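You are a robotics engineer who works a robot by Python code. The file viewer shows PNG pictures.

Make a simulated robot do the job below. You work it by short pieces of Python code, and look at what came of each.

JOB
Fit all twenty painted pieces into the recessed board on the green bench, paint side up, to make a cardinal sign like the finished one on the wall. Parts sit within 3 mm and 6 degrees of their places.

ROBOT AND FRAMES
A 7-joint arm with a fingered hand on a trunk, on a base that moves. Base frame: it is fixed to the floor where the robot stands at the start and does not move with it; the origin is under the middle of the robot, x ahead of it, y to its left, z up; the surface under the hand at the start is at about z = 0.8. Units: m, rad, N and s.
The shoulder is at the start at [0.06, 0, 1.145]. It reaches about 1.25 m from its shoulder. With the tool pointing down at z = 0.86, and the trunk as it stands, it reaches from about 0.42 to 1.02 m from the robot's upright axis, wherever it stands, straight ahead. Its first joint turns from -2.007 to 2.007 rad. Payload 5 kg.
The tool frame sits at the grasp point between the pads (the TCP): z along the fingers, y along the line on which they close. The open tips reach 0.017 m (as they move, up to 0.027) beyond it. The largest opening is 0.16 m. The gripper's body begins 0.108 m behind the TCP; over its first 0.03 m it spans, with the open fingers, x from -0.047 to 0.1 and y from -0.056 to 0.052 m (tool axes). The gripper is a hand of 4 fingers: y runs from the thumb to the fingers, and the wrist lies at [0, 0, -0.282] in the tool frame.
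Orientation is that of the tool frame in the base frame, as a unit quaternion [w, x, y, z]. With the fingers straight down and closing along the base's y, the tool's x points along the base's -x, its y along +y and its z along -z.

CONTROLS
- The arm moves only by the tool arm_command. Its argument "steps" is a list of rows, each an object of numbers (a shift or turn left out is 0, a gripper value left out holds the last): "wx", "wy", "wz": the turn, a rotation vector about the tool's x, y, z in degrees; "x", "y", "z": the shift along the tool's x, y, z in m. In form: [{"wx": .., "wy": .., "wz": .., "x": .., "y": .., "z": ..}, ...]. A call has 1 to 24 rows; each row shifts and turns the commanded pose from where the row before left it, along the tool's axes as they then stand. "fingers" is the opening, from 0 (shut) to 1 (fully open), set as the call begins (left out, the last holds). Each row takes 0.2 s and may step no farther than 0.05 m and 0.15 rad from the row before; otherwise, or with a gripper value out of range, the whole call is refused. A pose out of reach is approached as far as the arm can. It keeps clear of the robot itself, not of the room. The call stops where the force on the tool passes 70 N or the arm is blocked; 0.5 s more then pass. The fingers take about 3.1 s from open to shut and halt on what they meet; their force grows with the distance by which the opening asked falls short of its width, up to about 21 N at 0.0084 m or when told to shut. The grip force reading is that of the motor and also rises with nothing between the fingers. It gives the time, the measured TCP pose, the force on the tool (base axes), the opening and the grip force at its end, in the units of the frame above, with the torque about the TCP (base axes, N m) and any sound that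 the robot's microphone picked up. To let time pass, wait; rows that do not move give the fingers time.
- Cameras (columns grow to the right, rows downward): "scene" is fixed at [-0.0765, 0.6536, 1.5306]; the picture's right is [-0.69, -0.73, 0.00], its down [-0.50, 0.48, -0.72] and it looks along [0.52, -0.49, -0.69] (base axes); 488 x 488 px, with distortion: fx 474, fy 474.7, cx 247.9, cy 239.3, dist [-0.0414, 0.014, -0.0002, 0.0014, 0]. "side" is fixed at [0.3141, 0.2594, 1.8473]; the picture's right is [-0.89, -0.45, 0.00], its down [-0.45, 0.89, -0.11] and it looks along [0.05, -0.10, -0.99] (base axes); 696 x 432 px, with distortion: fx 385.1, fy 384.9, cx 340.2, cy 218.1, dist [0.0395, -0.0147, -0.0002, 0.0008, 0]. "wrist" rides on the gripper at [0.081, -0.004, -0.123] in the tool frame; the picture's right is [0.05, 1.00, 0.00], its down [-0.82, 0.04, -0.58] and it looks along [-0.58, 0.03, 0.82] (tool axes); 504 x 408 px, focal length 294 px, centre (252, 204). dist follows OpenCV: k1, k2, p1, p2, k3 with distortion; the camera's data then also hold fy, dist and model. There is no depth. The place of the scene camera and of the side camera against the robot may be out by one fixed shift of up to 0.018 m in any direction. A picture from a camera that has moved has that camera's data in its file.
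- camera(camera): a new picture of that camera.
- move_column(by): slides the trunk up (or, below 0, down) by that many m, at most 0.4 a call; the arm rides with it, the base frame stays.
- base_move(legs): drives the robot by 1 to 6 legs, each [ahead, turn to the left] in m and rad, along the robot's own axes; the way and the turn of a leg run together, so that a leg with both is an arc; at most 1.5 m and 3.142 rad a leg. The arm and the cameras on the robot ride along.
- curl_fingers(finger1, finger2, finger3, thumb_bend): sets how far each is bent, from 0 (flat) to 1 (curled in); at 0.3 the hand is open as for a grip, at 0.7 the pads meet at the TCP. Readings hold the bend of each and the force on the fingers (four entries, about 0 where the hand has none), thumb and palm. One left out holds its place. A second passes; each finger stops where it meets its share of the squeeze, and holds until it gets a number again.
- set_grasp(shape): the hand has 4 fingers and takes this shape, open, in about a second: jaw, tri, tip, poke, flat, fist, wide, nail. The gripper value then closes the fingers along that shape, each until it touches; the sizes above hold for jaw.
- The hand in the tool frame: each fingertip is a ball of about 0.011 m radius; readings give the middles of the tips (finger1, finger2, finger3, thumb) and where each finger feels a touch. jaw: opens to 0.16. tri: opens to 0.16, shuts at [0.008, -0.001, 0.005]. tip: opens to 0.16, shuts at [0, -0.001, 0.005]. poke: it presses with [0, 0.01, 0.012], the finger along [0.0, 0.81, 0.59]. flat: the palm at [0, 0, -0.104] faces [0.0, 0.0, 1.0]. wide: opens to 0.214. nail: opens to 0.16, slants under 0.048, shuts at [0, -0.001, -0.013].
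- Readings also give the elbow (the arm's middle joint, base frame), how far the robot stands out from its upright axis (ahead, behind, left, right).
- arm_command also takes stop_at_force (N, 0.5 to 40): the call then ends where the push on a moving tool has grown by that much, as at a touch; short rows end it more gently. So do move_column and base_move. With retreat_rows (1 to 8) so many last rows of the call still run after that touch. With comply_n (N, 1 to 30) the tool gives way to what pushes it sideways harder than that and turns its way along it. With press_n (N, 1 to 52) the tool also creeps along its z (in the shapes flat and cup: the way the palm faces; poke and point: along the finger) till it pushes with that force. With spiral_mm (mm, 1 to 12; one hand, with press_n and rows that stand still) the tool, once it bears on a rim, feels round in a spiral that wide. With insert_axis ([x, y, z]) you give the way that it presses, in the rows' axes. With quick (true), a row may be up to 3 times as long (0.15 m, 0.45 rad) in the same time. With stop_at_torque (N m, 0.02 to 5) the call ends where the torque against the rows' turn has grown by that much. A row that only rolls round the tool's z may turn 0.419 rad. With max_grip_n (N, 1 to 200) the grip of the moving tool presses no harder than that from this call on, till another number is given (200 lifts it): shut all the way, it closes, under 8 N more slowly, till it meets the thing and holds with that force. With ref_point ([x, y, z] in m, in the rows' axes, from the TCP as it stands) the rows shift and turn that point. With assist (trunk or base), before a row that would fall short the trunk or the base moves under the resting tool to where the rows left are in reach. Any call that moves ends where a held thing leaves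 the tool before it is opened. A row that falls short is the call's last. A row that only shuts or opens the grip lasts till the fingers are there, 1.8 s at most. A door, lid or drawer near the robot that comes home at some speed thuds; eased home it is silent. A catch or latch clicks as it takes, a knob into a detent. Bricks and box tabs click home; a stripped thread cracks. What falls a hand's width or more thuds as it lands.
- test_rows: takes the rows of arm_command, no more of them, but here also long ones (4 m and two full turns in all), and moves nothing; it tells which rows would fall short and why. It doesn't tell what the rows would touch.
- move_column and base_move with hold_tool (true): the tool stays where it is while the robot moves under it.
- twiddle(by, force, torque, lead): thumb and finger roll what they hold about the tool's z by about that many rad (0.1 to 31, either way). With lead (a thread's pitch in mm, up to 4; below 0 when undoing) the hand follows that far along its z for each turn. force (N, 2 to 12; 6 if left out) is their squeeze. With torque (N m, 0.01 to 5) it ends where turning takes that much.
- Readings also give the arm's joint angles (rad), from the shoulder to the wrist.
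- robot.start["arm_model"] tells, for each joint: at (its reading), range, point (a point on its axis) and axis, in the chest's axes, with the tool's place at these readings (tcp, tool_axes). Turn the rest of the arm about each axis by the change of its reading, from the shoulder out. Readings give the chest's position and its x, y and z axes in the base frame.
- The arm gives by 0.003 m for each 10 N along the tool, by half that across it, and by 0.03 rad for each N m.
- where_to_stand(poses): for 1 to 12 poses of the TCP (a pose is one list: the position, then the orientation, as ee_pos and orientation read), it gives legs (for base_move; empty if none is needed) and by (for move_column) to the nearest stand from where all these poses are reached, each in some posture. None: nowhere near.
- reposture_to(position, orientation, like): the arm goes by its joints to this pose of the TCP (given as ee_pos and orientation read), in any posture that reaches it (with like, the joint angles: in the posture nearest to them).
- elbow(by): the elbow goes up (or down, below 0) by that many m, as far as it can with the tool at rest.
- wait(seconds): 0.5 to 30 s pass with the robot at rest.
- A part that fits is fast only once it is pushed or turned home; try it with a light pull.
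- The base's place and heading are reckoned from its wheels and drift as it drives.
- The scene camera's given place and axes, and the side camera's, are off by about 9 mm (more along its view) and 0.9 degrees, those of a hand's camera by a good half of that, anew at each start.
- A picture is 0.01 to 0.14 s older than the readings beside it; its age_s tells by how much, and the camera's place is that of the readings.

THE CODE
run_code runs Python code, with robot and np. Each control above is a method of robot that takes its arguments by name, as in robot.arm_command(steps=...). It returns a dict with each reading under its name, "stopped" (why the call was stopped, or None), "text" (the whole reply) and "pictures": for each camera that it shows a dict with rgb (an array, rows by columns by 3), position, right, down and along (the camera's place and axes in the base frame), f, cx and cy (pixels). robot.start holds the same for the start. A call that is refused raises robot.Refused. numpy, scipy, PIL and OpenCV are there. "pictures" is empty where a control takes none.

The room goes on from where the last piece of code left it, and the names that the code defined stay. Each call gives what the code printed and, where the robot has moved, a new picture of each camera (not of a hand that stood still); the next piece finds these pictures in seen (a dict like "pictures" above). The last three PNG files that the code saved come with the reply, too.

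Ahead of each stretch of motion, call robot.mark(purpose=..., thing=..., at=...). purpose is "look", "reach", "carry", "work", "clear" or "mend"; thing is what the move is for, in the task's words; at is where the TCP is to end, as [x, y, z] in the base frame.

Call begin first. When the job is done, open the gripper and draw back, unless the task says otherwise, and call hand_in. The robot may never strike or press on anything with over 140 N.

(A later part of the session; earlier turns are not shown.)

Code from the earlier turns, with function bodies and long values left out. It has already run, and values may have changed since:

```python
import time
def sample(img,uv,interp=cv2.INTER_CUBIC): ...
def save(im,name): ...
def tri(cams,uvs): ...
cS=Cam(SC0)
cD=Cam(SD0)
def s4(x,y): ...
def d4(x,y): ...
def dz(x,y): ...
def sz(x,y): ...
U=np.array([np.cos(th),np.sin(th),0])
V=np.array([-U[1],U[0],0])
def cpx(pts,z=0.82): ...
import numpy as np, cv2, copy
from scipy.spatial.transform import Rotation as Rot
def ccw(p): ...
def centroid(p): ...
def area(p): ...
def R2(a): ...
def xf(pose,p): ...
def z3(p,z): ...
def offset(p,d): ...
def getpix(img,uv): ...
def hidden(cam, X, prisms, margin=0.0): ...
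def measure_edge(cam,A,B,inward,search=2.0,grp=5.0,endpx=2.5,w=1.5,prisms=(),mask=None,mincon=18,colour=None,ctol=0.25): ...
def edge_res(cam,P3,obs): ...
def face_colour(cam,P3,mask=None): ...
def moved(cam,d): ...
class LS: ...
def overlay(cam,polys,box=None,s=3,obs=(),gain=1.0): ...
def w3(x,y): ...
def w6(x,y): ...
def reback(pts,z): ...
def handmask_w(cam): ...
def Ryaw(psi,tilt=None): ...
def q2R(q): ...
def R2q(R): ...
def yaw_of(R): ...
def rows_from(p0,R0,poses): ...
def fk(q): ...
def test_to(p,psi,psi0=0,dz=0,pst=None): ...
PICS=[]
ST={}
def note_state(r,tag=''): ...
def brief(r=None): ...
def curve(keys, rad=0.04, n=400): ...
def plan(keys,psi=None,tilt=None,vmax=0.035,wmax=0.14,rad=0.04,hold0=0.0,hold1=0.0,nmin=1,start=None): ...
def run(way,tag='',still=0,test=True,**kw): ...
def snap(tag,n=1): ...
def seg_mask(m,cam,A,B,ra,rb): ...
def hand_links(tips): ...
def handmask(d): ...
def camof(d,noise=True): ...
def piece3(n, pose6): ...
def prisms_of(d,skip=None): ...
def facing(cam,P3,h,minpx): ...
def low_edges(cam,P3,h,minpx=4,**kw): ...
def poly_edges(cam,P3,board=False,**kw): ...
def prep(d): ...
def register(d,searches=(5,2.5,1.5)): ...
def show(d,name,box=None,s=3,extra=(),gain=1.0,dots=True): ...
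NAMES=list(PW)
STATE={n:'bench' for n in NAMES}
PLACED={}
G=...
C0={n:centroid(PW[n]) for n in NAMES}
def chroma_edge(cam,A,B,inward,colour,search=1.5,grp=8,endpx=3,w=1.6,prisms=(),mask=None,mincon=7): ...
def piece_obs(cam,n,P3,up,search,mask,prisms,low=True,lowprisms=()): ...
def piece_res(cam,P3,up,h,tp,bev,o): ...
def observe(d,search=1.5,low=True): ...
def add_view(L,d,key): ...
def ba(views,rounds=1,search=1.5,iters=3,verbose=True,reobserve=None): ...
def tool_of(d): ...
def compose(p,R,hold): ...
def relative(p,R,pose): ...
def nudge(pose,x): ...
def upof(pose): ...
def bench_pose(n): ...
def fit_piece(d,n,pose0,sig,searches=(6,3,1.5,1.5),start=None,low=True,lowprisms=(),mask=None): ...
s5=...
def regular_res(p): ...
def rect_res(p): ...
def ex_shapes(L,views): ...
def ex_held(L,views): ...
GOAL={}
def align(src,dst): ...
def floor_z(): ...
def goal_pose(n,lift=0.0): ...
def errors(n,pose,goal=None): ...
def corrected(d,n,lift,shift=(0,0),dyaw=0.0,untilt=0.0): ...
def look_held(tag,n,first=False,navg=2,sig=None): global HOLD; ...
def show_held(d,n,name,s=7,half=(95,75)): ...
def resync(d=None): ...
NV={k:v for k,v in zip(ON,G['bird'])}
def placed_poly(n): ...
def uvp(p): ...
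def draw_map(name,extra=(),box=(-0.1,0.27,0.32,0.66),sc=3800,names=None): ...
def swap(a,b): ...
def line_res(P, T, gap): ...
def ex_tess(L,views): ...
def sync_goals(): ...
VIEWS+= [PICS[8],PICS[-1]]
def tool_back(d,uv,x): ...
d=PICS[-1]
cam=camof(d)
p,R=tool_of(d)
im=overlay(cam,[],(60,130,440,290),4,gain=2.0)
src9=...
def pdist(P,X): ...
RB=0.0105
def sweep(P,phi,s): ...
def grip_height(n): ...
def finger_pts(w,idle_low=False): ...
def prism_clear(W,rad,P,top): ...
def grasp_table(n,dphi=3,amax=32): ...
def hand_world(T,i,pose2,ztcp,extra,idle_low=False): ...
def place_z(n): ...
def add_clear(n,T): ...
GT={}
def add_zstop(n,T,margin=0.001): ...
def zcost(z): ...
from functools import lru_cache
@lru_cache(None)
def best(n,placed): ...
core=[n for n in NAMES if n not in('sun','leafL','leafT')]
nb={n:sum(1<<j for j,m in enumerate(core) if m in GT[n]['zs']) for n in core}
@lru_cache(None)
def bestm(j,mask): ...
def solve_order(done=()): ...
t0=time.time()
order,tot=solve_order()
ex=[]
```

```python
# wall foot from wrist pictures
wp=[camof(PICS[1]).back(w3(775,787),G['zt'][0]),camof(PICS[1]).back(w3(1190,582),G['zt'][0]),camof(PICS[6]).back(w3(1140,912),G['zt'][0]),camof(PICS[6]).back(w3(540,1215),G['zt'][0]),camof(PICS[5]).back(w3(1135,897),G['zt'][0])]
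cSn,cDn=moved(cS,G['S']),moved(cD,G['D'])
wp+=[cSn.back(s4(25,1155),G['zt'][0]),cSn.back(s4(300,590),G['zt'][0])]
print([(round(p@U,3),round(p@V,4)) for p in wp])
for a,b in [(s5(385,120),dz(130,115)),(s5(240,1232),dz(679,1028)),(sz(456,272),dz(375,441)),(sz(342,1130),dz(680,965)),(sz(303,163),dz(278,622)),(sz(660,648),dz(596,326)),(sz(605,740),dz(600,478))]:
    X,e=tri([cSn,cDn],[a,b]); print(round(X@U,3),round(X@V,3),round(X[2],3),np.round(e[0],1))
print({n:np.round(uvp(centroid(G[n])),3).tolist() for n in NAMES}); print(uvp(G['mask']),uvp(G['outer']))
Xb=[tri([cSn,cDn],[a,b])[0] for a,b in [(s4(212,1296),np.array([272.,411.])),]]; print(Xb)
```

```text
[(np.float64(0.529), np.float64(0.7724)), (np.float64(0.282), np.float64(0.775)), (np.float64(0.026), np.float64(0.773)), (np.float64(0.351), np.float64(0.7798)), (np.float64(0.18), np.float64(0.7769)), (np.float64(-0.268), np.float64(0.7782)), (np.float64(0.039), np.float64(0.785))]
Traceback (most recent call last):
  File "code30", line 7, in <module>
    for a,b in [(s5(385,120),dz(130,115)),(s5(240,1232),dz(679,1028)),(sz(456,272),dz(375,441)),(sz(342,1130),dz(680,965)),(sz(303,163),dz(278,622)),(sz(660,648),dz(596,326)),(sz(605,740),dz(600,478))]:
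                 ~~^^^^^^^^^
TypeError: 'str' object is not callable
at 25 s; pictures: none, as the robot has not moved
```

```python
def p5(x,y): return np.array([(x+.5)/5-.5,(y+.5)/5-.5+30])
def pdz(x,y): return np.array([(x+.5)/6-.5+80,(y+.5)/6-.5+150])
def psz(x,y): return np.array([(x+.5)/6-.5,(y+.5)/6-.5+70])
for a,b in [(p5(385,120),pdz(130,115)),(p5(240,1232),pdz(679,1028)),(psz(456,272),pdz(375,441)),(psz(342,1130),pdz(655,1018)),(psz(303,163),pdz(278,622)),(psz(660,648),pdz(596,326)),(psz(605,740),pdz(600,478))]:
    X,e=tri([cSn,cDn],[a,b]); print(round(X@U,3),round(X@V,3),round(X[2],3),np.round(e[0],1))
print({n:np.round(uvp(centroid(G[n])),3).tolist() for n in NAMES}); print(uvp(G['mask']),uvp(G['outer']))
print(cDn.back(np.array([[239.,410.],[312,391],[280,398],[355,410],[386,388]]),0.8)@np.array([U,V]).T)
```

```text
0.238 0.764 1.188 [-0.4 -0.1]
-0.058 0.767 0.913 [-0.1 -0. ]
0.148 0.747 1.115 [-0.5 -0.1]
-0.048 0.751 0.952 [-4.8 -0.7]
0.09 0.75 1.178 [-0.5 -0.1]
0.214 0.745 0.931 [-0.6 -0.1]
0.155 0.747 0.936 [-2.7 -0.4]
{'belly2': [0.331, 0.616], 'beak': [-0.216, 0.602], 'leafL': [-0.205, 0.542], 'branchR': [-0.114, 0.483], 'branchL': [-0.188, 0.446], 'rump': [0.212, 0.696], 'wingR': [-0.197, 0.355], 'leafT': [0.012, 0.698], 'breast': [0.102, 0.688], 'forehead': [-0.13, 0.391], 'crest': [0.315, 0.714], 'mask': [0.378, 0.734], 'belly1': [-0.148, 0.676], 'wingD': [0.333, 0.509], 'tailR': [0.44, 0.54], 'wingM': [0.446, 0.43], 'cheek': [0.339, 0.341], 'tailM': [0.446, 0.343], 'sun': [0.337, 0.426], 'back': [0.46, 0.657]}
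[[0.3638 0.7272]
 [0.3824 0.7033]
 [0.389  0.7243]
 [0.3928 0.7549]
 [0.3666 0.7543]] [[-0.0728  0.637 ]
 [-0.0759  0.3334]
 [ 0.248   0.3301]
 [ 0.2512  0.6337]]
[[-0.304   0.7337]
 [-0.2996  0.5456]
 [-0.2985  0.6279]
 [-0.3668  0.4492]
 [-0.3324  0.361 ]]
at 25 s; pictures: none, as the robot has not moved
```

```python
for a,b in [(s4(556,1297),np.array([312.,391.])),(s4(78,1220),np.array([237.,410.])),(s4(302,1183),np.array([277.5,401.]))]:
    X,e=tri([cSn,cDn],[a,b]); print(round(X@U,3),round(X@V,3),round(X[2],3),np.round(e[0],1))
src10=r'''
def uvbox(u0,u1,v0,v1): return ccw(np.array([u*U[:2]+v*V[:2] for u,v in ((u0,v0),(u1,v0),(u1,v1),(u0,v1))]))
CLEATS=[uvbox(-0.036,0.012,0.635,0.656),uvbox(0.163,0.212,0.633,0.654),uvbox(-0.095,-0.073,0.558,0.607),uvbox(-0.097,-0.075,0.36,0.41),uvbox(0.25,0.272,0.555,0.605),uvbox(0.248,0.27,0.357,0.407),uvbox(-0.038,0.01,0.312,0.333),uvbox(0.16,0.21,0.31,0.332)]
def body_pts():
    pts=[];rad=[]
    for z in (-0.115,-0.14,-0.165):
        for x in (-0.03,0,0.03):
            for y in (-0.04,0,0.042): pts.append((x,y,z)); rad.append(0.021)
    for z in (-0.115,-0.14): pts.append((0.085,-0.004,z)); rad.append(0.025)
    for z in (-0.2,-0.24,-0.28,-0.33,-0.38): pts.append((0,0,z)); rad.append(0.045 if z>-0.25 else 0.062)
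    for x in (-.03,0,.03):
        for y,z in ((0.083,-0.062),(0.06,-0.09)): pts.append((x,y,z)); rad.append(0.014)
    pts.append((0,-0.06,-0.085)); rad.append(0.021)
    return np.array(pts,float),np.array(rad)
BP,BR=body_pts()
def wall_clear(W,rad):
    u=W@U; v=W@V; z=W[...,2]; cw=0.774-v-rad
    du=np.maximum(np.maximum(-0.08-u,u-0.26),0); dzz=np.maximum(np.maximum(0.895-z,z-1.21),0); dv=np.maximum(0.743-v,0)
    cs=np.sqrt(du**2+dv**2+dzz**2)-rad
    cr=np.sqrt(np.maximum(u+0.285,0)**2+np.maximum(0.5-v,0)**2+np.maximum(z-ROOFZ,0)**2)-rad
    return np.minimum(np.minimum(cw,cs),cr).min(-1)
def obstacles(skip):
    out=[('board',G['outer'],G['zb'][0])]+[('cleat',c,0.8145) for c in CLEATS]
    for m in NAMES:
        if m==skip: continue
        if STATE[m]=='bench': out.append((m,G[m],G['zt'][0]+G['h'+m+'_'][0]))
        elif STATE[m]=='placed': out.append((m,piece3(m,PLACED[m])[:,:2],PLACED[m][2]))
    return out
def pick_z(n): return G['zt'][0]+grip_height(n)+0.018
def rank(n,top=6,lean=0.0,extra_pick=0.012,maxc=2.5,filt=None,verbose=True):
    """lean: degrees about the tool's y"""
    T=GT[n]=grasp_table(n); add_clear(n,T); add_zstop(n,T); z=np.full(len(T['phi']),T['z0'])
    for m in T['zs']:
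        if STATE[m]=='placed': z=np.maximum(z,T['zs'][m])
    c=T['cost']+zcost(z); ok=np.ones(len(c),bool) if filt is None else filt(T)
    idx=[i for i in np.argsort(c) if ok[i]]; idx=[i for i in idx if c[i]<c[idx[0]]+maxc][:400]; res=[]; obs=obstacles(n)
    Rl=Rot.from_euler('y',lean,degrees=True).as_matrix(); piv=np.array([0,0,0.005])
    for i in idx:
        o={}
        for nm,pose2,zt_,ex in (('pick',np.r_[C0[n],0],pick_z(n),extra_pick),('place',GOAL[n],floor_z()+z[i]+grip_height(n)+0.018,0.004)):
            R=Ryaw(T['psi'][i]+np.degrees(pose2[2])); c3=np.r_[xf(pose2,T['mid'][i]),zt_]; tw=lambda P:((P-piv)@Rl.T+piv)@R.T+c3
            pts,rad=finger_pts(T['w'][i]+ex); W=tw(pts); Wl=tw(finger_pts(T['w'][i]+ex,True)[0][20:])
            o[nm+'_wall']=min(wall_clear(W,rad),wall_clear(tw(BP),BR))
            if nm=='pick': o['pick']=min(prism_clear(W[:20],rad[:20],P,tp).min() for m,P,tp in obs)
            o[nm+'_hi']=min(prism_clear(W[20:],rad[20:],P,tp).min() for m,P,tp in obs)
            o[nm+'_lo']=min(prism_clear(Wl,rad[20:],P,tp).min() for m,P,tp in obs if not(nm=='place' and m=='board'))
        az0=np.degrees(np.arctan2(C0[n][1],C0[n][0])); az1=np.degrees(np.arctan2(GOAL[n][1],GOAL[n][0])); bestr=None
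        for k0 in (-1,0,1):
            a=(T['psi'][i]+180)%360-180+360*k0
            for k1 in (-1,0,1):
                b=a+(np.degrees(GOAL[n][2])+180)%360-180+360*k1
                if not(-235<a-az0<150 and -235<b-az1<150): continue
                tr=abs(a-ST['psi'])+abs(b-a)+0.3*abs(b-az1+40)
                if bestr is None or tr<bestr[0]: bestr=(tr,a,b)
        if bestr is None: continue
        pen=lambda x,m,k:k*max(0,m-x)*1000
        tot=c[i]+bestr[0]/150+pen(o['pick'],.005,1)+pen(o['pick_wall'],.012,.5)+pen(o['place_wall'],.012,.5)+pen(o['pick_hi'],.003,1)+pen(o['place_hi'],.003,1)+min(LOWPEN,pen(o['pick_lo'],.003,.3))+min(LOWPEN,pen(o['place_lo'],.003,.3))
        res.append(dict(n=n,tot=tot,i=i,psi0=bestr[1],psi1=bestr[2],zs=z[i],o=o,lean=lean,**{k:T[k][i] for k in('rob','com','w','mid','v1','v2','cost')}))
    res.sort(key=lambda r:r['tot'])
    if verbose:
        for r in res[:top]: print('%.2f'%r['tot'],'psi %.0f -> %.0f a %.0f com %.0f w %.1f vd %.0f %.0f zs %.1f'%(r['psi0'],r['psi1'],r['rob'],r['com']*1000,r['w']*1000,r['v1']*1000,r['v2']*1000,r['zs']*1000),{k:int(v*1000) for k,v in r['o'].items()})
    return res
def draw_grasp(g,name):
    n=g['n']; ex=[]; an=np.linspace(0,6.28,24)
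    for pose2,psi,e in ((np.r_[C0[n],0],g['psi0'],0.012),(GOAL[n],g['psi1'],0.004)):
        c=xf(pose2,g['mid']); R=Ryaw(psi)
        for low in (False,True):
            pts,rad=finger_pts(g['w']+e,low); W=pts@R.T
            for k,col in ((0,(0,0,255)),(4,(150,150,255)),(10,(0,160,160)),(14,(120,220,220)),(20,(200,120,0)),(23,(200,120,0))): ex.append((c+W[k,:2]+rad[k]*np.c_[np.cos(an),np.sin(an)],col))
        ex.append((c+(np.array([[0.07,-.01,0],[.09,-.01,0],[.09,.01,0],[.07,.01,0]])@R.T)[:,:2],(0,0,0)))
    ex+=[(G[m],(120,120,120)) for m in NAMES if STATE[m]=='bench']+[(c,(180,180,180)) for c in CLEATS]+[(uvbox(-.3,.55,.775,.8),(0,0,0))]
    draw_map(name,ex,(-0.33,0.58,0.22,0.8),1700,[m for m in NAMES if STATE[m]=='placed' or m==n])
'''
open('lib10.py','w').write(src10); exec(src10)
ROOFZ=0.95; LOWPEN=3
res=rank('branchL'); draw_grasp(res[0],'a.png')
```

```text
-0.297 0.545 0.81 [0.6 0. ]
-0.298 0.733 0.82 [0.6 0. ]
-0.288 0.628 0.863 [ 5. -0.]
0.88 psi 39 -> -35 a 9 com 0 w 24.5 vd 22 28 zs 0.7 {'pick_wall': 13, 'pick': 13, 'pick_hi': 87, 'pick_lo': 71, 'place_wall': 206, 'place_hi': 21, 'place_lo': 52}
0.90 psi 39 -> -35 a 9 com 1 w 24.3 vd 21 29 zs 0.7 {'pick_wall': 14, 'pick': 13, 'pick_hi': 88, 'pick_lo': 71, 'place_wall': 207, 'place_hi': 21, 'place_lo': 52}
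0.92 psi 39 -> -35 a 9 com 1 w 24.8 vd 23 27 zs 0.7 {'pick_wall': 12, 'pick': 13, 'pick_hi': 86, 'pick_lo': 71, 'place_wall': 206, 'place_hi': 21, 'place_lo': 52}
0.97 psi 39 -> -35 a 9 com 2 w 24.1 vd 20 30 zs 0.7 {'pick_wall': 15, 'pick': 13, 'pick_hi': 88, 'pick_lo': 70, 'place_wall': 207, 'place_hi': 21, 'place_lo': 52}
1.10 psi 39 -> -35 a 9 com 3 w 23.9 vd 19 29 zs 0.7 {'pick_wall': 16, 'pick': 13, 'pick_hi': 88, 'pick_lo': 70, 'place_wall': 207, 'place_hi': 21, 'place_lo': 51}
1.10 psi 39 -> -35 a 9 com 2 w 25.0 vd 24 26 zs 0.7 {'pick_wall': 11, 'pick': 12, 'pick_hi': 85, 'pick_lo': 71, 'place_wall': 206, 'place_hi': 21, 'place_lo': 53}
at 25 s; pictures: a.png
```

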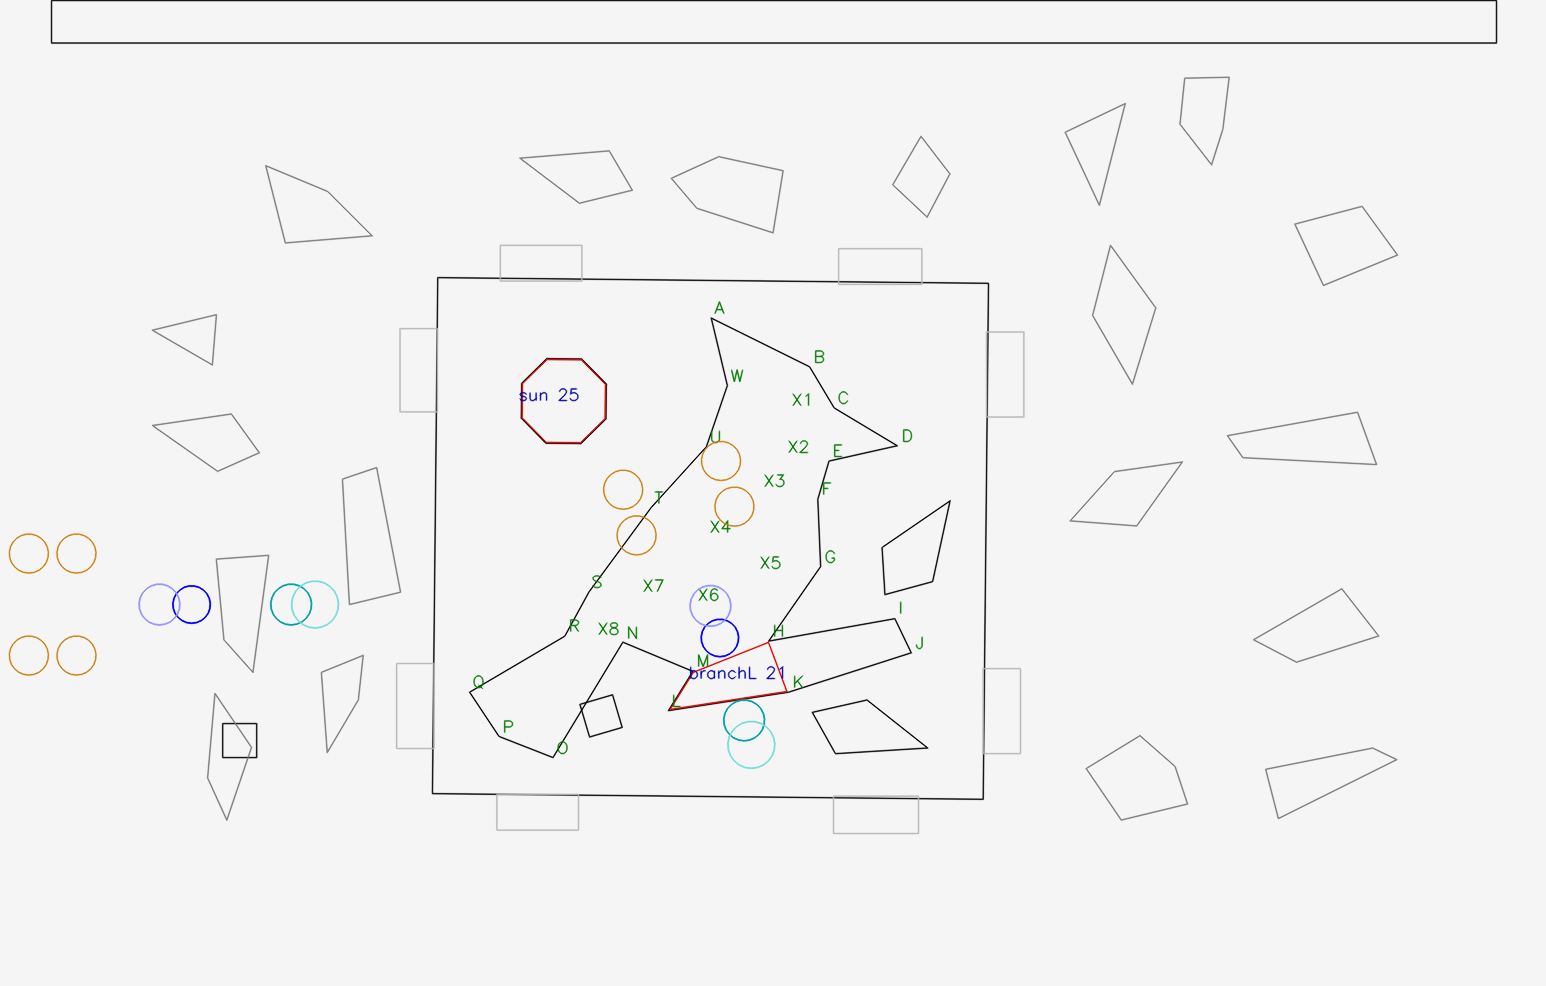

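```python
ROOFZ=0.87
src11=r'''
def lean_tilt(psi,lean): return Ryaw(psi)@np.array([0,lean,0.])
def tcp_for(g,pose2,z,psi):
    c=np.r_[xf(pose2,g['mid']),z]; piv=np.array([0,0,0.005]); R=Ryaw(psi); Rl=Ryaw(psi,lean_tilt(psi,g['lean']))
    return c+R@piv-Rl@piv
def fixpsi(g):
    return g
def approach(g,thing,up=0.06,zc=0.895,**kw):
    n=g['n']; p=tcp_for(g,np.r_[C0[n],0],pick_z(n),g['psi0']); cp=ST['cp']
    robot.mark(purpose='reach',thing=thing,at=[float(v) for v in p])
    back=-Ryaw(g['psi0'],lean_tilt(g['psi0'],g['lean']))[:,2]; pre=p+back*up
    keys=([[cp[0],cp[1],max(zc,cp[2]+0.001)]] if cp[2]<zc-0.01 else [])+[[pre[0],pre[1],max(zc,pre[2])+0.004],pre]
    r=run(plan(keys,psi=g['psi0'],tilt=lean_tilt(g['psi0'],g['lean']),vmax=0.035,hold0=0.035 if cp[2]<zc-0.01 else 0,rad=0.03),n+' pre',**kw); brief()
    d=snap(n+'_pre',2); register(d,(6,3,1.5)); report(d); return d
def report(d):
    p,R=tool_of(d); print(d['tag'],'view',d['fit'][0],round(d['fit'][1],2),'dn',np.round(d['dn']*1000,1),'| vis-cmd',np.round((p-d['cp'])*1000,1),np.round(np.degrees(Rot.from_matrix(R@d['cR'].T).as_rotvec()),2))
def refit(new,rounds=2,search=2.5,verbose=None):
    for d in new:
        if not any(d is v for v in VIEWS): VIEWS.append(d)
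    for k in range(rounds): L=ba(VIEWS,search=search if k<rounds-1 else 1.5,iters=3,verbose=(len(new) if k==rounds-1 else False),reobserve=new)
    sync_goals(); print('gaps',G['gp'],G['gb'],'worst shape',sorted([(round(float(np.abs(fn(*[L.p[k] for k in keys])).max()),1),t[1]) for keys,fn,rob,t in L.terms if t is not None and t[0]=='tess'])[-4:])
    return L
'''
open('lib11.py','w').write(src11); exec(src11)
g=res[0]
robot.mark(purpose='clear',thing='yellow sun piece',at=[float(ST['cp'][0]),float(ST['cp'][1]),0.895])
d=approach(g,'left brown branch piece')
L=refit([d],rounds=3,search=4); report(d); show(d,'a.png')
```

```text
t 27.6 p [0.2252, 0.4264, 0.8851] yaw 39.2 err mm [-1.2 -0.6 -0.7] deg [ 0.11 -0.32  0.15] F [-0.2, 0.7, -0.3] w 0.0576 ff [0.0, 0.0, 0.0, 0.0, 0.0, 0.0] tips [-0.0008  0.039   0.0061] [ 0.     -0.0409  0.0038] q7 -0.733  
branchL_pre view 113 1.1 dn [ 3.1 -1.2 -0.4  3.7  3.  -1.1] | vis-cmd [-5.5  0.1 -0.2] [ 0.12 -0.1   0.31]
he [ 0.0014  0.004   0.0037  0.0033  0.0034 -0.0021] [0.0008 0.0007 0.0006 0.001  0.0011 0.0013]
zt [0.8009] zb [0.8175] dep [0.0072] tp [0.0044] bias [-0.0812]
branchL_pre [ 0.1 -0.4  0.5  3.  -0.2 -0.8] 145 0.26
gaps [0.0006] [-0.] worst shape [(0.3, 'sun'), (0.3, 'wingD'), (0.4, 'leafL'), (0.5, 'bird')]
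branchL_pre view 113 1.1 dn [ 0.1 -0.4  0.5  3.  -0.2 -0.8] | vis-cmd [-2.3 -1.6 -0.4] [ 0.04 -0.22  0.19]
at 28 s; pictures: scene, wrist, side, a.png
```

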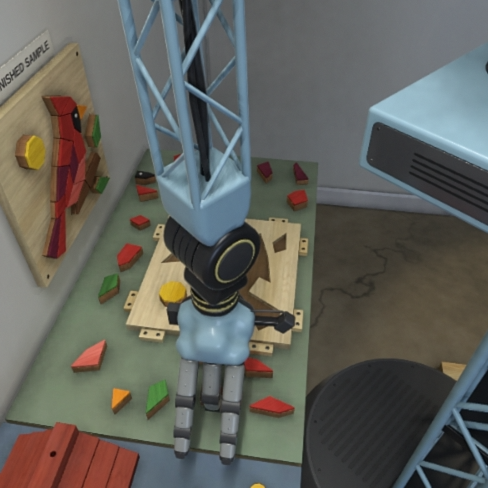

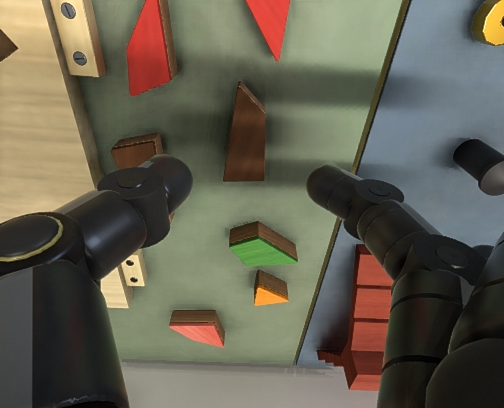

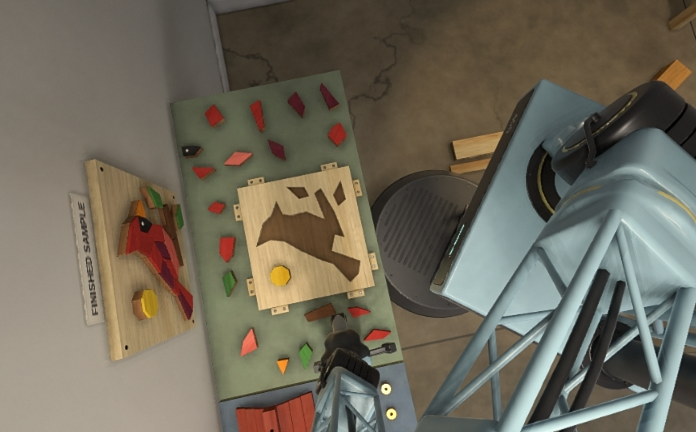

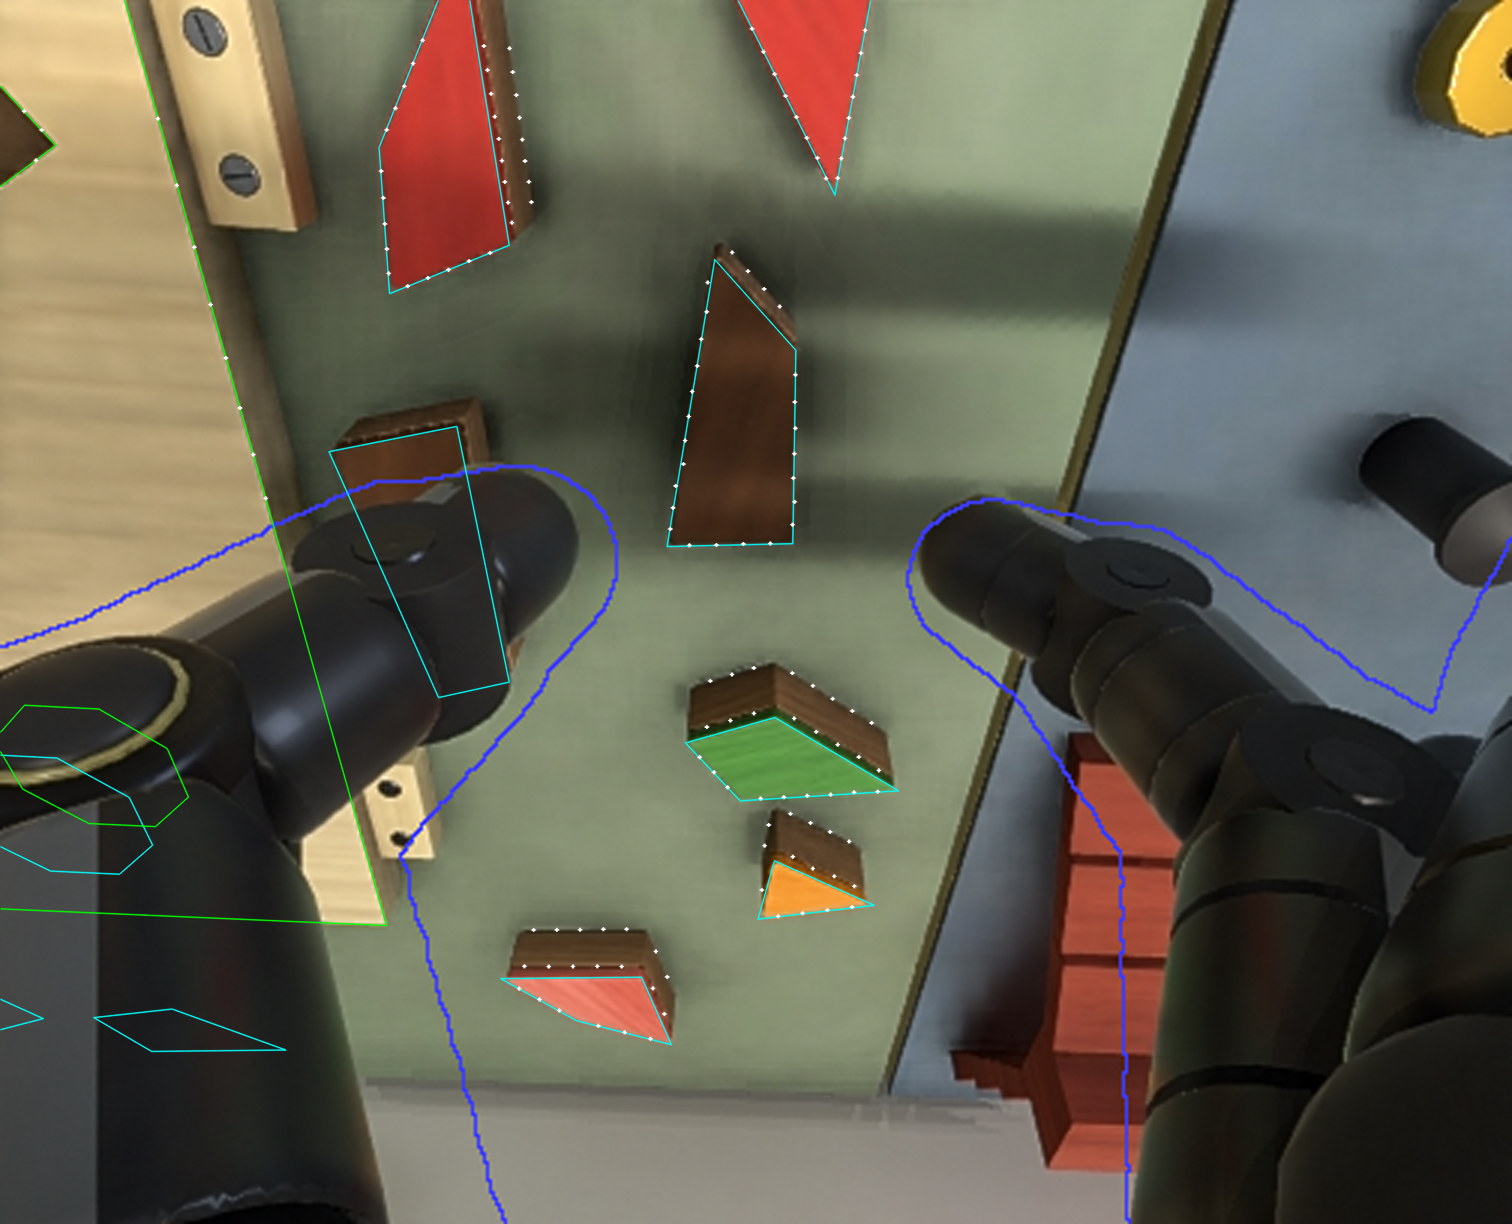

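```python
src12=r'''
POFF={'sun':np.zeros(6)}
def sync_goals():
    for n in NAMES: GOAL[n]=G['g'+n+'_']
    for k in NV: NV[k]=G['nv'+k]
    for n in POFF: PLACED[n]=nudge(goal_pose(n),POFF[n])
def regrasp_geom(g):
    """the same pinch on the refitted outline"""
    n=g['n']; c=centroid(G[n]); phi=np.radians(g['psi0']+90); nv=np.array([-np.sin(phi),np.cos(phi)]); dv=np.array([np.cos(phi),np.sin(phi)])
    if 's' not in g: g['s']=float(GT[n]['s'][g['i']])
    s=sweep(G[n]-c,np.array([phi]),np.array([g['s']]))
    g['w']=float(s['t1'][0]-s['t2'][0]-2*RB); g['mid']=nv*g['s']+dv*((s['t1'][0]+s['t2'][0])/2+0.001)+c-C0[n]
    print('pinch: w %.1f angle %.0f com %.1f'%(g['w']*1000,s['al'][0],s['com'][0]*1000))
def descend(g,extra=0.012,dz=0.0,ff=(0,0,0)):
    n=g['n']; regrasp_geom(g); p=tcp_for(g,np.r_[C0[n],0],pick_z(n)+dz,g['psi0']); g['p']=p
    back=-Ryaw(g['psi0'],lean_tilt(g['psi0'],g['lean']))[:,2]; q=p+np.array(ff)
    way=plan([q+back*0.03,q+back*0.005],psi=g['psi0'],tilt=lean_tilt(g['psi0'],g['lean']),vmax=0.018,hold1=0.02); way+=[(q+back*0.0012,)+way[-1][1:],(q,)+way[-1][1:]]
    r=run(way,n+' down',still=1,fingers=(g['w']+extra)/0.16); brief()
    d=snap(n+'_low',2); register(d,(4,2,1.5)); report(d); pv,R=tool_of(d); print('   off the wanted grasp (tool axes) mm',np.round(R.T@(pv-p)*1000,1)); return d
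'''
open('lib12.py','w').write(src12); exec(src12); sync_goals()
d=descend(g); show(d,'a.png',(100,60,420,300),4,gain=1.5)
```

```text
pinch: w 24.9 angle 10 com 0.1
t 29.3 p [0.2287, 0.4294, 0.8252] yaw 39.2 err mm [-1.4  0.1  0.4] deg [ 0.11 -0.32  0.15] F [-1.3, 0.2, -0.9] w 0.0369 ff [0.0, 0.0, 0.1, 0.0, 0.0, 0.0] tips [0.0003 0.0289 0.0059] [-0.0008 -0.0317  0.0043] q7 -0.73  
branchL_low view 114 0.74 dn [-0.9  0.9  0.5  2.9 -0.6  1.3] | vis-cmd [ 0.1 -0.5  0.8] [-0.01 -0.23 -0.  ]
   off the wanted grasp (tool axes) mm [ 0.2 -0.4 -0.8]
at 29 s; pictures: scene, wrist, side, a.png
```

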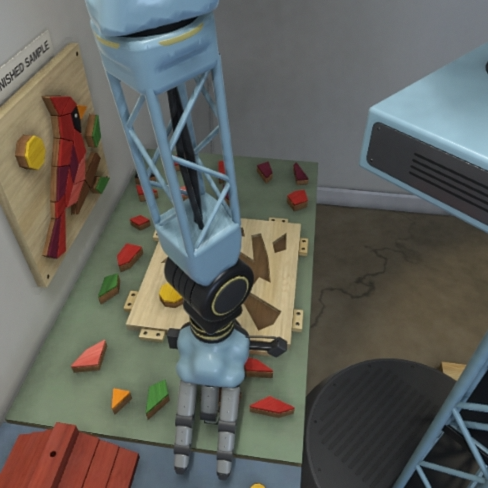

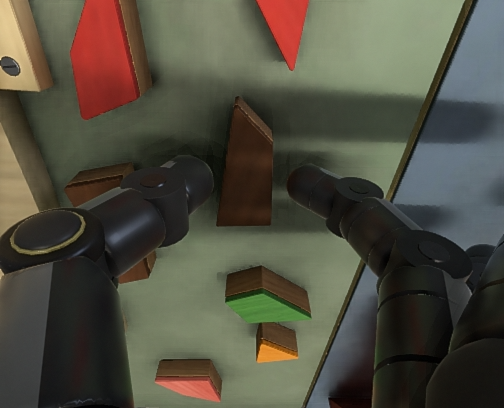

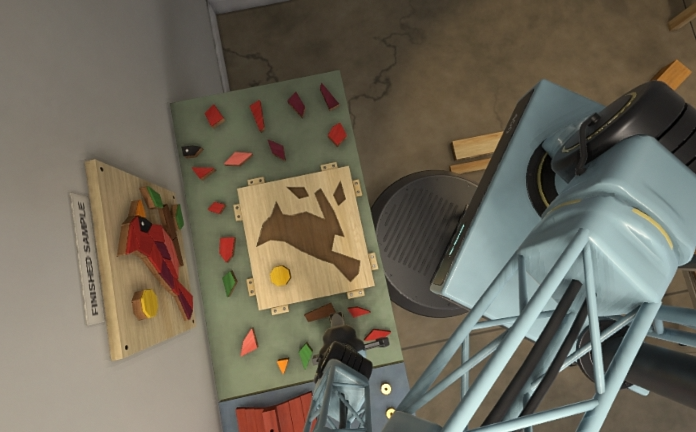

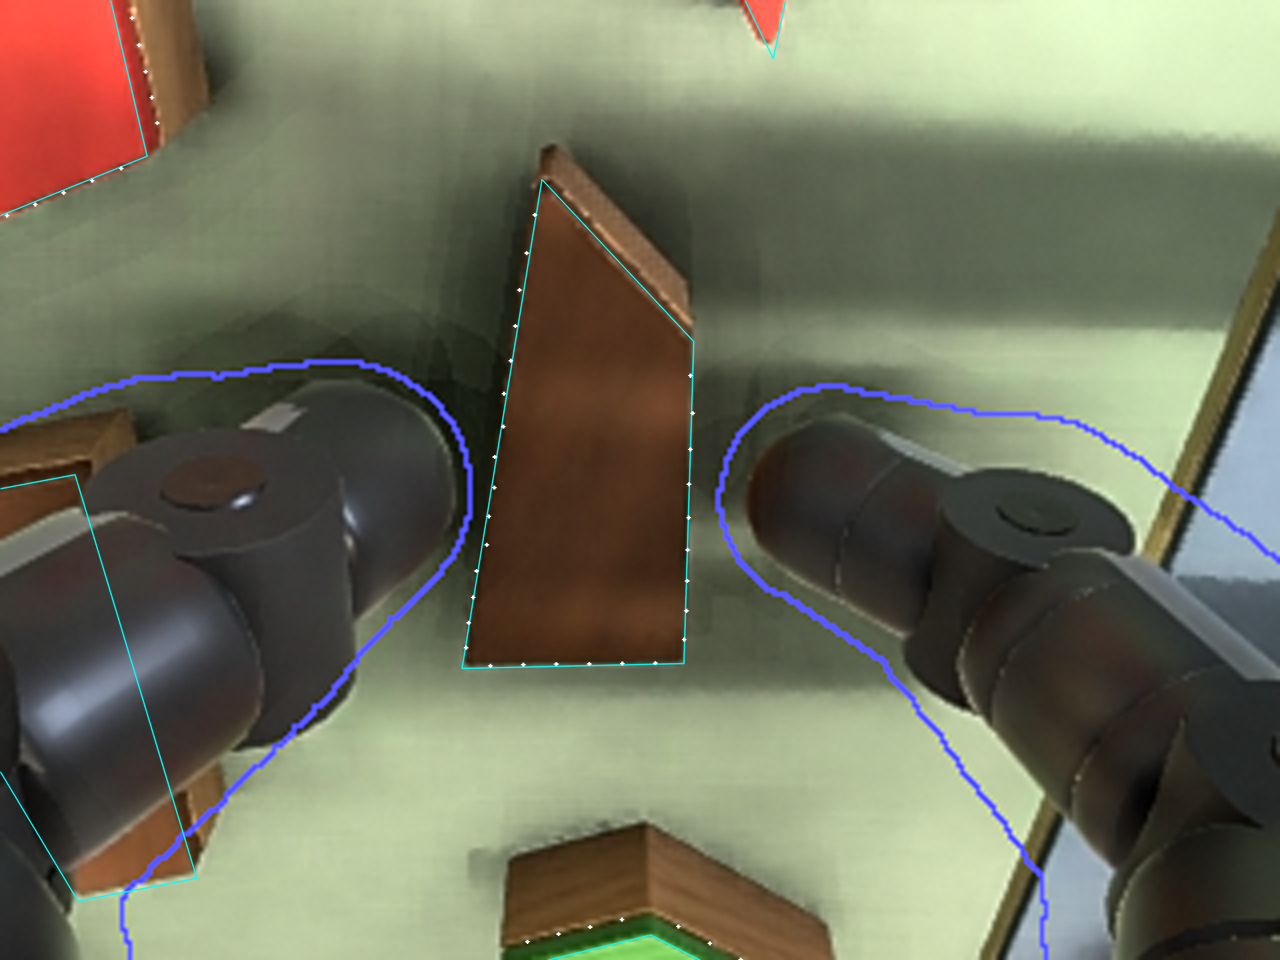

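```python
r=robot.arm_command(steps=[dict(x=0.0,z=0.0005)],max_grip_n=8); ST['cp']=ST['cp']-[0,0,0.0005]; note_state(r,'limit'); brief()
r=robot.curl_fingers(finger1=0.0,finger2=0.7,finger3=0.0,thumb_bend=0.7); note_state(r,'curl'); brief(); print(r['text'])
d=snap('branchL_grip',2)
save(overlay(d['cam'],[],(100,60,420,300),4,gain=1.5),'a.png')
```

```text
t 29.7 p [0.2282, 0.4282, 0.825] yaw 39.2 err mm [-1.9 -1.1  0.7] deg [ 0.11 -0.32  0.15] F [-0.2, 0.8, 0.0] w 0.0371 ff [0.0, 0.1, 0.0, 0.0, 0.0, 0.0] tips [0.0003 0.0289 0.0059] [-0.0008 -0.0317  0.0043] q7 -0.73  
t 31.0 p [0.2283, 0.4281, 0.8253] yaw 39.2 err mm [-1.8 -1.2  1. ] deg [ 0.11 -0.32  0.15] F [0.3, -0.2, 2.0] w 0.1354 ff [0.0, 2.1, 0.1, 0.1, 2.7, 0.0] tips [0.0001 0.0258 0.0088] [-0.0003 -0.0185  0.0055] q7 -0.73  
    touch [None, [-0.0009, 0.0172, 0.0082], None, [-0.0007, -0.0094, 0.006]]
t: 31.0
ee_pos: [0.2283, 0.4281, 0.8253]
orientation: [0.003, -0.335, 0.942, 0.0]
ft_force: [0.3, -0.2, 2.0]
mean force: [-0.06, 0.08, 0.0]
wrist_torque: [0.01, -0.02, 0.0]
grip_width: 0.1354
gripper_force: 2.4
shape: fingers
bend: [0.0, 0.62, 0.0, 0.68]
finger forces: [0.0, 2.1, 0.1, 0.1, 2.7, 0.0]
fingertips: [[0.0309, 0.1262, -0.0163], [0.0001, 0.0258, 0.0088], [-0.0302, 0.1263, -0.0163], [-0.0003, -0.0185, 0.0055]]
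touch: [-, [-0.0009, 0.0172, 0.0082], -, [-0.0007, -0.0094, 0.006]]
joint angles: [-1.241, 1.105, -0.044, 2.143, -0.304, -0.115, -0.73]
elbow: [0.2136, 0.4421, 1.5719]
trunk travel left (down, up): [-0.739, 0.251]
robot x, y, heading: [0.0001, 0.001, -0.005]
stands out: [0.31, 0.31, 0.564, 0.35]
chest position: [-0.0001, 0.0002, 1.3838]
chest axes: [[1.0, 0.0, 0.0], [0.0, 1.0, -0.0003], [0.0, 0.0003, 1.0]]
at 31 s; pictures: scene, wrist, side, a.png
```

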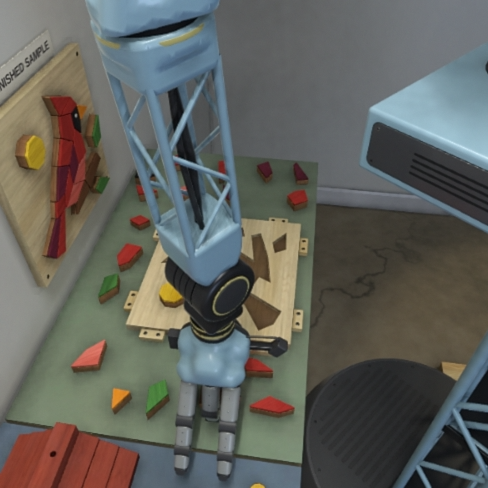

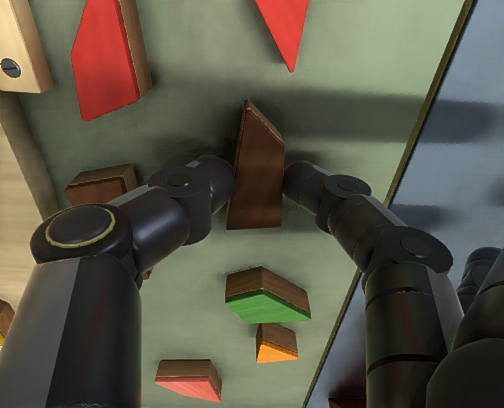

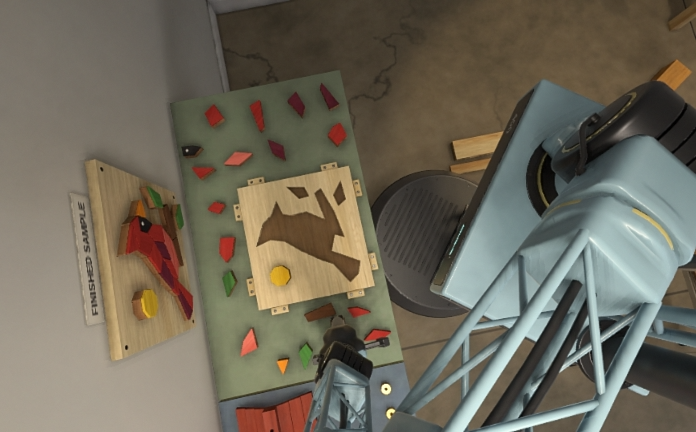

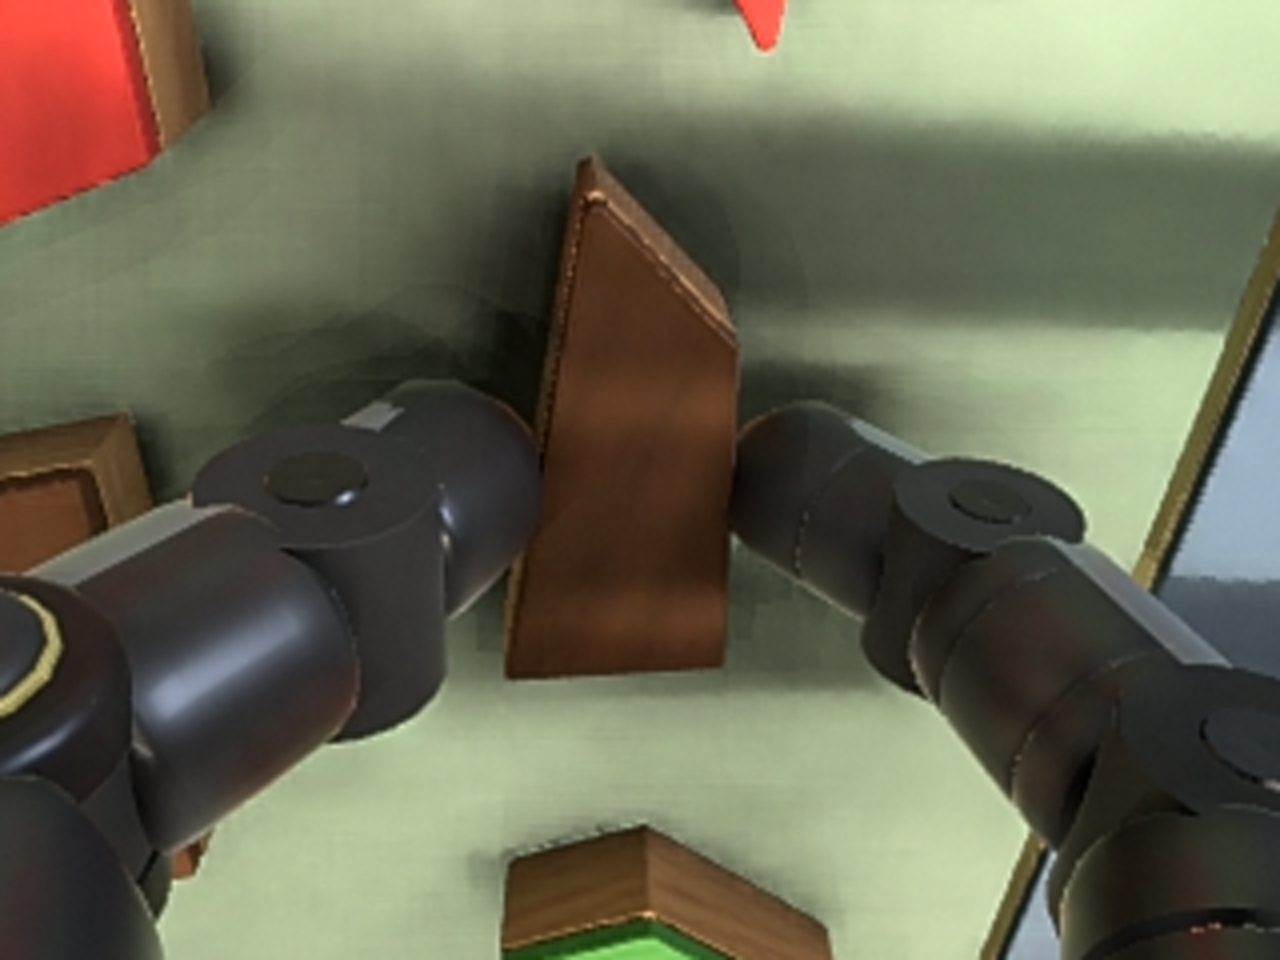

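```python
STATE['branchL']='hand'; d=PICS[-1]; prep(d); register(d,(3,1.5)); report(d)
p,R=tool_of(d)
pose,o,info=fit_piece(d,'branchL',bench_pose('branchL'),[.003,.003,.002,.1,.1,.06],searches=(7,3,1.5,1.5),start=np.r_[R@[0,0.005,0],0,0,0],mask=np.zeros_like(d['mask']))
print(info['n'],info['med'],R.T@info['x'][:3]*1000,np.degrees(R.T@info['x'][3:]),info['sig'])
d['held']=pose; d['hobs']=o; show_held(d,'branchL','a.png',s=8,half=(70,80))
```

```text
branchL_grip view 84 0.73 dn [-0.7  0.8  0.3  1.5  0.3 -0.4] | vis-cmd [-0.5 -1.1  1.1] [ 0.09 -0.23  0.02]
20 0.09033542289491342 [-1.193   5.6701 -0.1407] [ 2.6723  1.7245 -0.5794] [0.0003 0.0004 0.0014 0.0202 0.0302 0.005 ]
at 31 s; pictures: a.png
```

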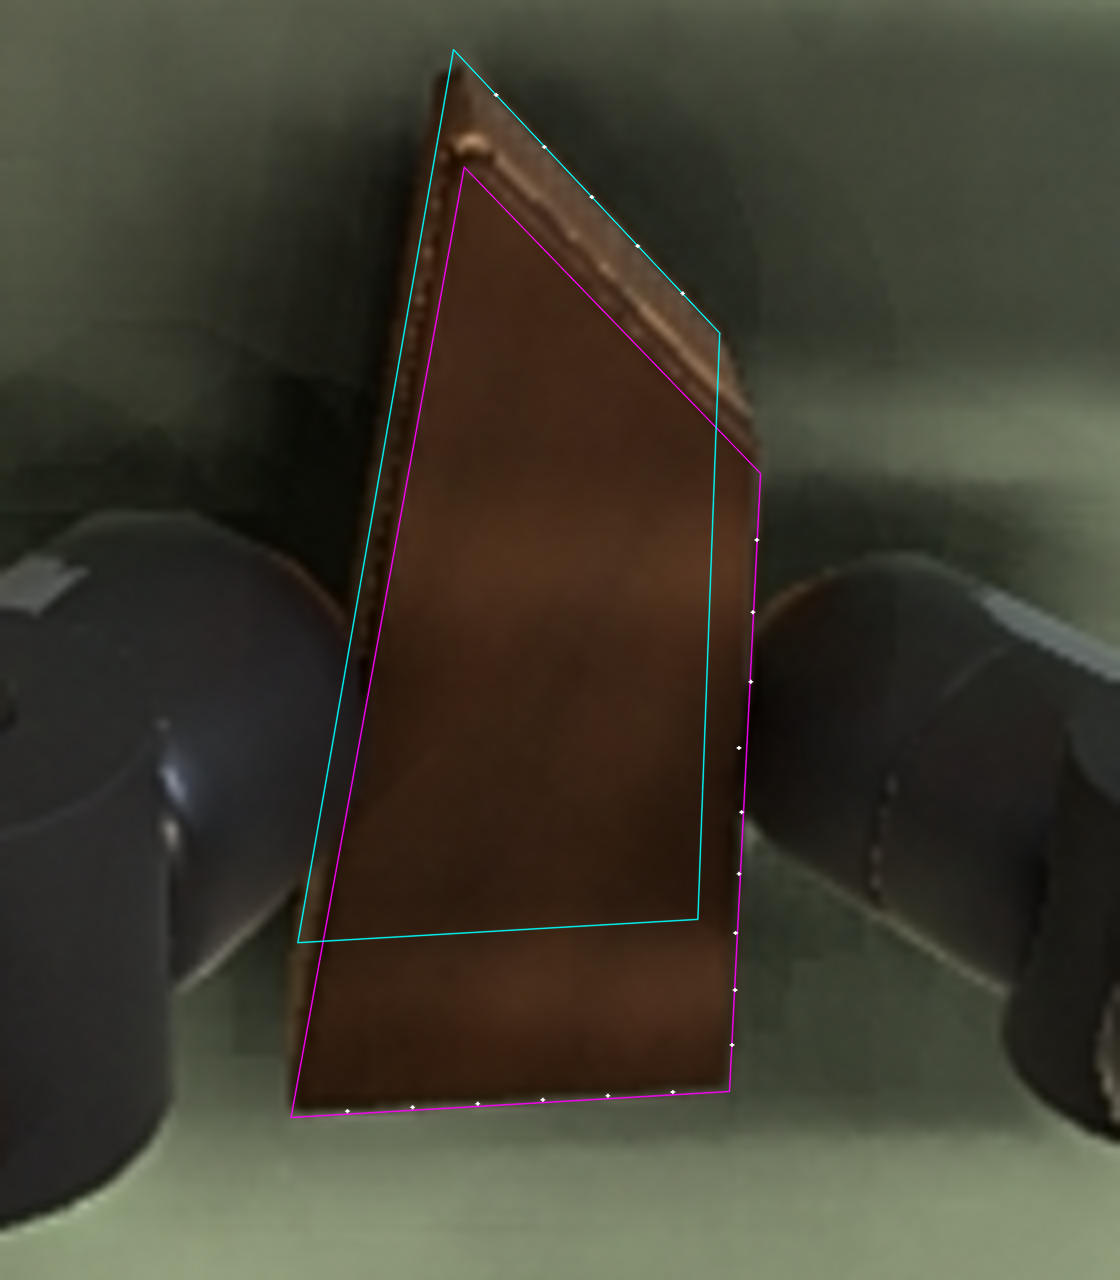

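```python
r=robot.arm_command(steps=[dict(x=0.0)],fingers=0.0,max_grip_n=8); note_state(r,'close'); brief(); print(r['bend'],r['shape'],r['fingertips'])
d=snap('branchL_grip2',2); prep(d); d['held']=pose; register(d,(3,1.5)); report(d)
p,R=tool_of(d)
pose,o,info=fit_piece(d,'branchL',bench_pose('branchL'),[.003,.003,.002,.1,.1,.06],searches=(7,3,1.5,1.5),mask=np.zeros_like(d['mask']))
print(info['n'],info['med'],R.T@info['x'][:3]*1000,np.degrees(R.T@info['x'][3:]),info['sig'])
d['held']=pose; d['hobs']=o; show_held(d,'branchL','a.png',s=8,half=(70,80))
```

```text
t 31.9 p [0.2282, 0.4283, 0.8249] yaw 39.2 err mm [-1.9 -1.   0.6] deg [ 0.11 -0.32  0.15] F [0.1, -0.1, 0.7] w 0.0114 ff [0.0, 10.7, 0.0, 0.0, 10.6, 0.0] tips [-0.0002  0.0238  0.009 ] [ 0.     -0.0187  0.005 ] q7 -0.73  
    touch [None, [-0.001, 0.016, 0.0078], None, [-0.0012, -0.0094, 0.0061]]
[0.13, 0.63, 0.13, 0.68] tip [[0.0303, 0.1123, -0.0046], [-0.0002, 0.0238, 0.009], [-0.0293, 0.1125, -0.0045], [0.0, -0.0187, 0.005]]
branchL_grip2 view 84 0.56 dn [-0.8  0.8  0.4  1.2  0.5 -0.1] | vis-cmd [-0.5 -0.9  0.7] [ 0.1  -0.23  0.02]
9 0.3092648586268061 [-0.7651  0.7056 -0.4279] [-0.1149 -0.5805 -2.2979] [0.0007 0.0021 0.0018 0.0657 0.0474 0.0254]
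at 32 s; pictures: scene, wrist, side, a.png
```

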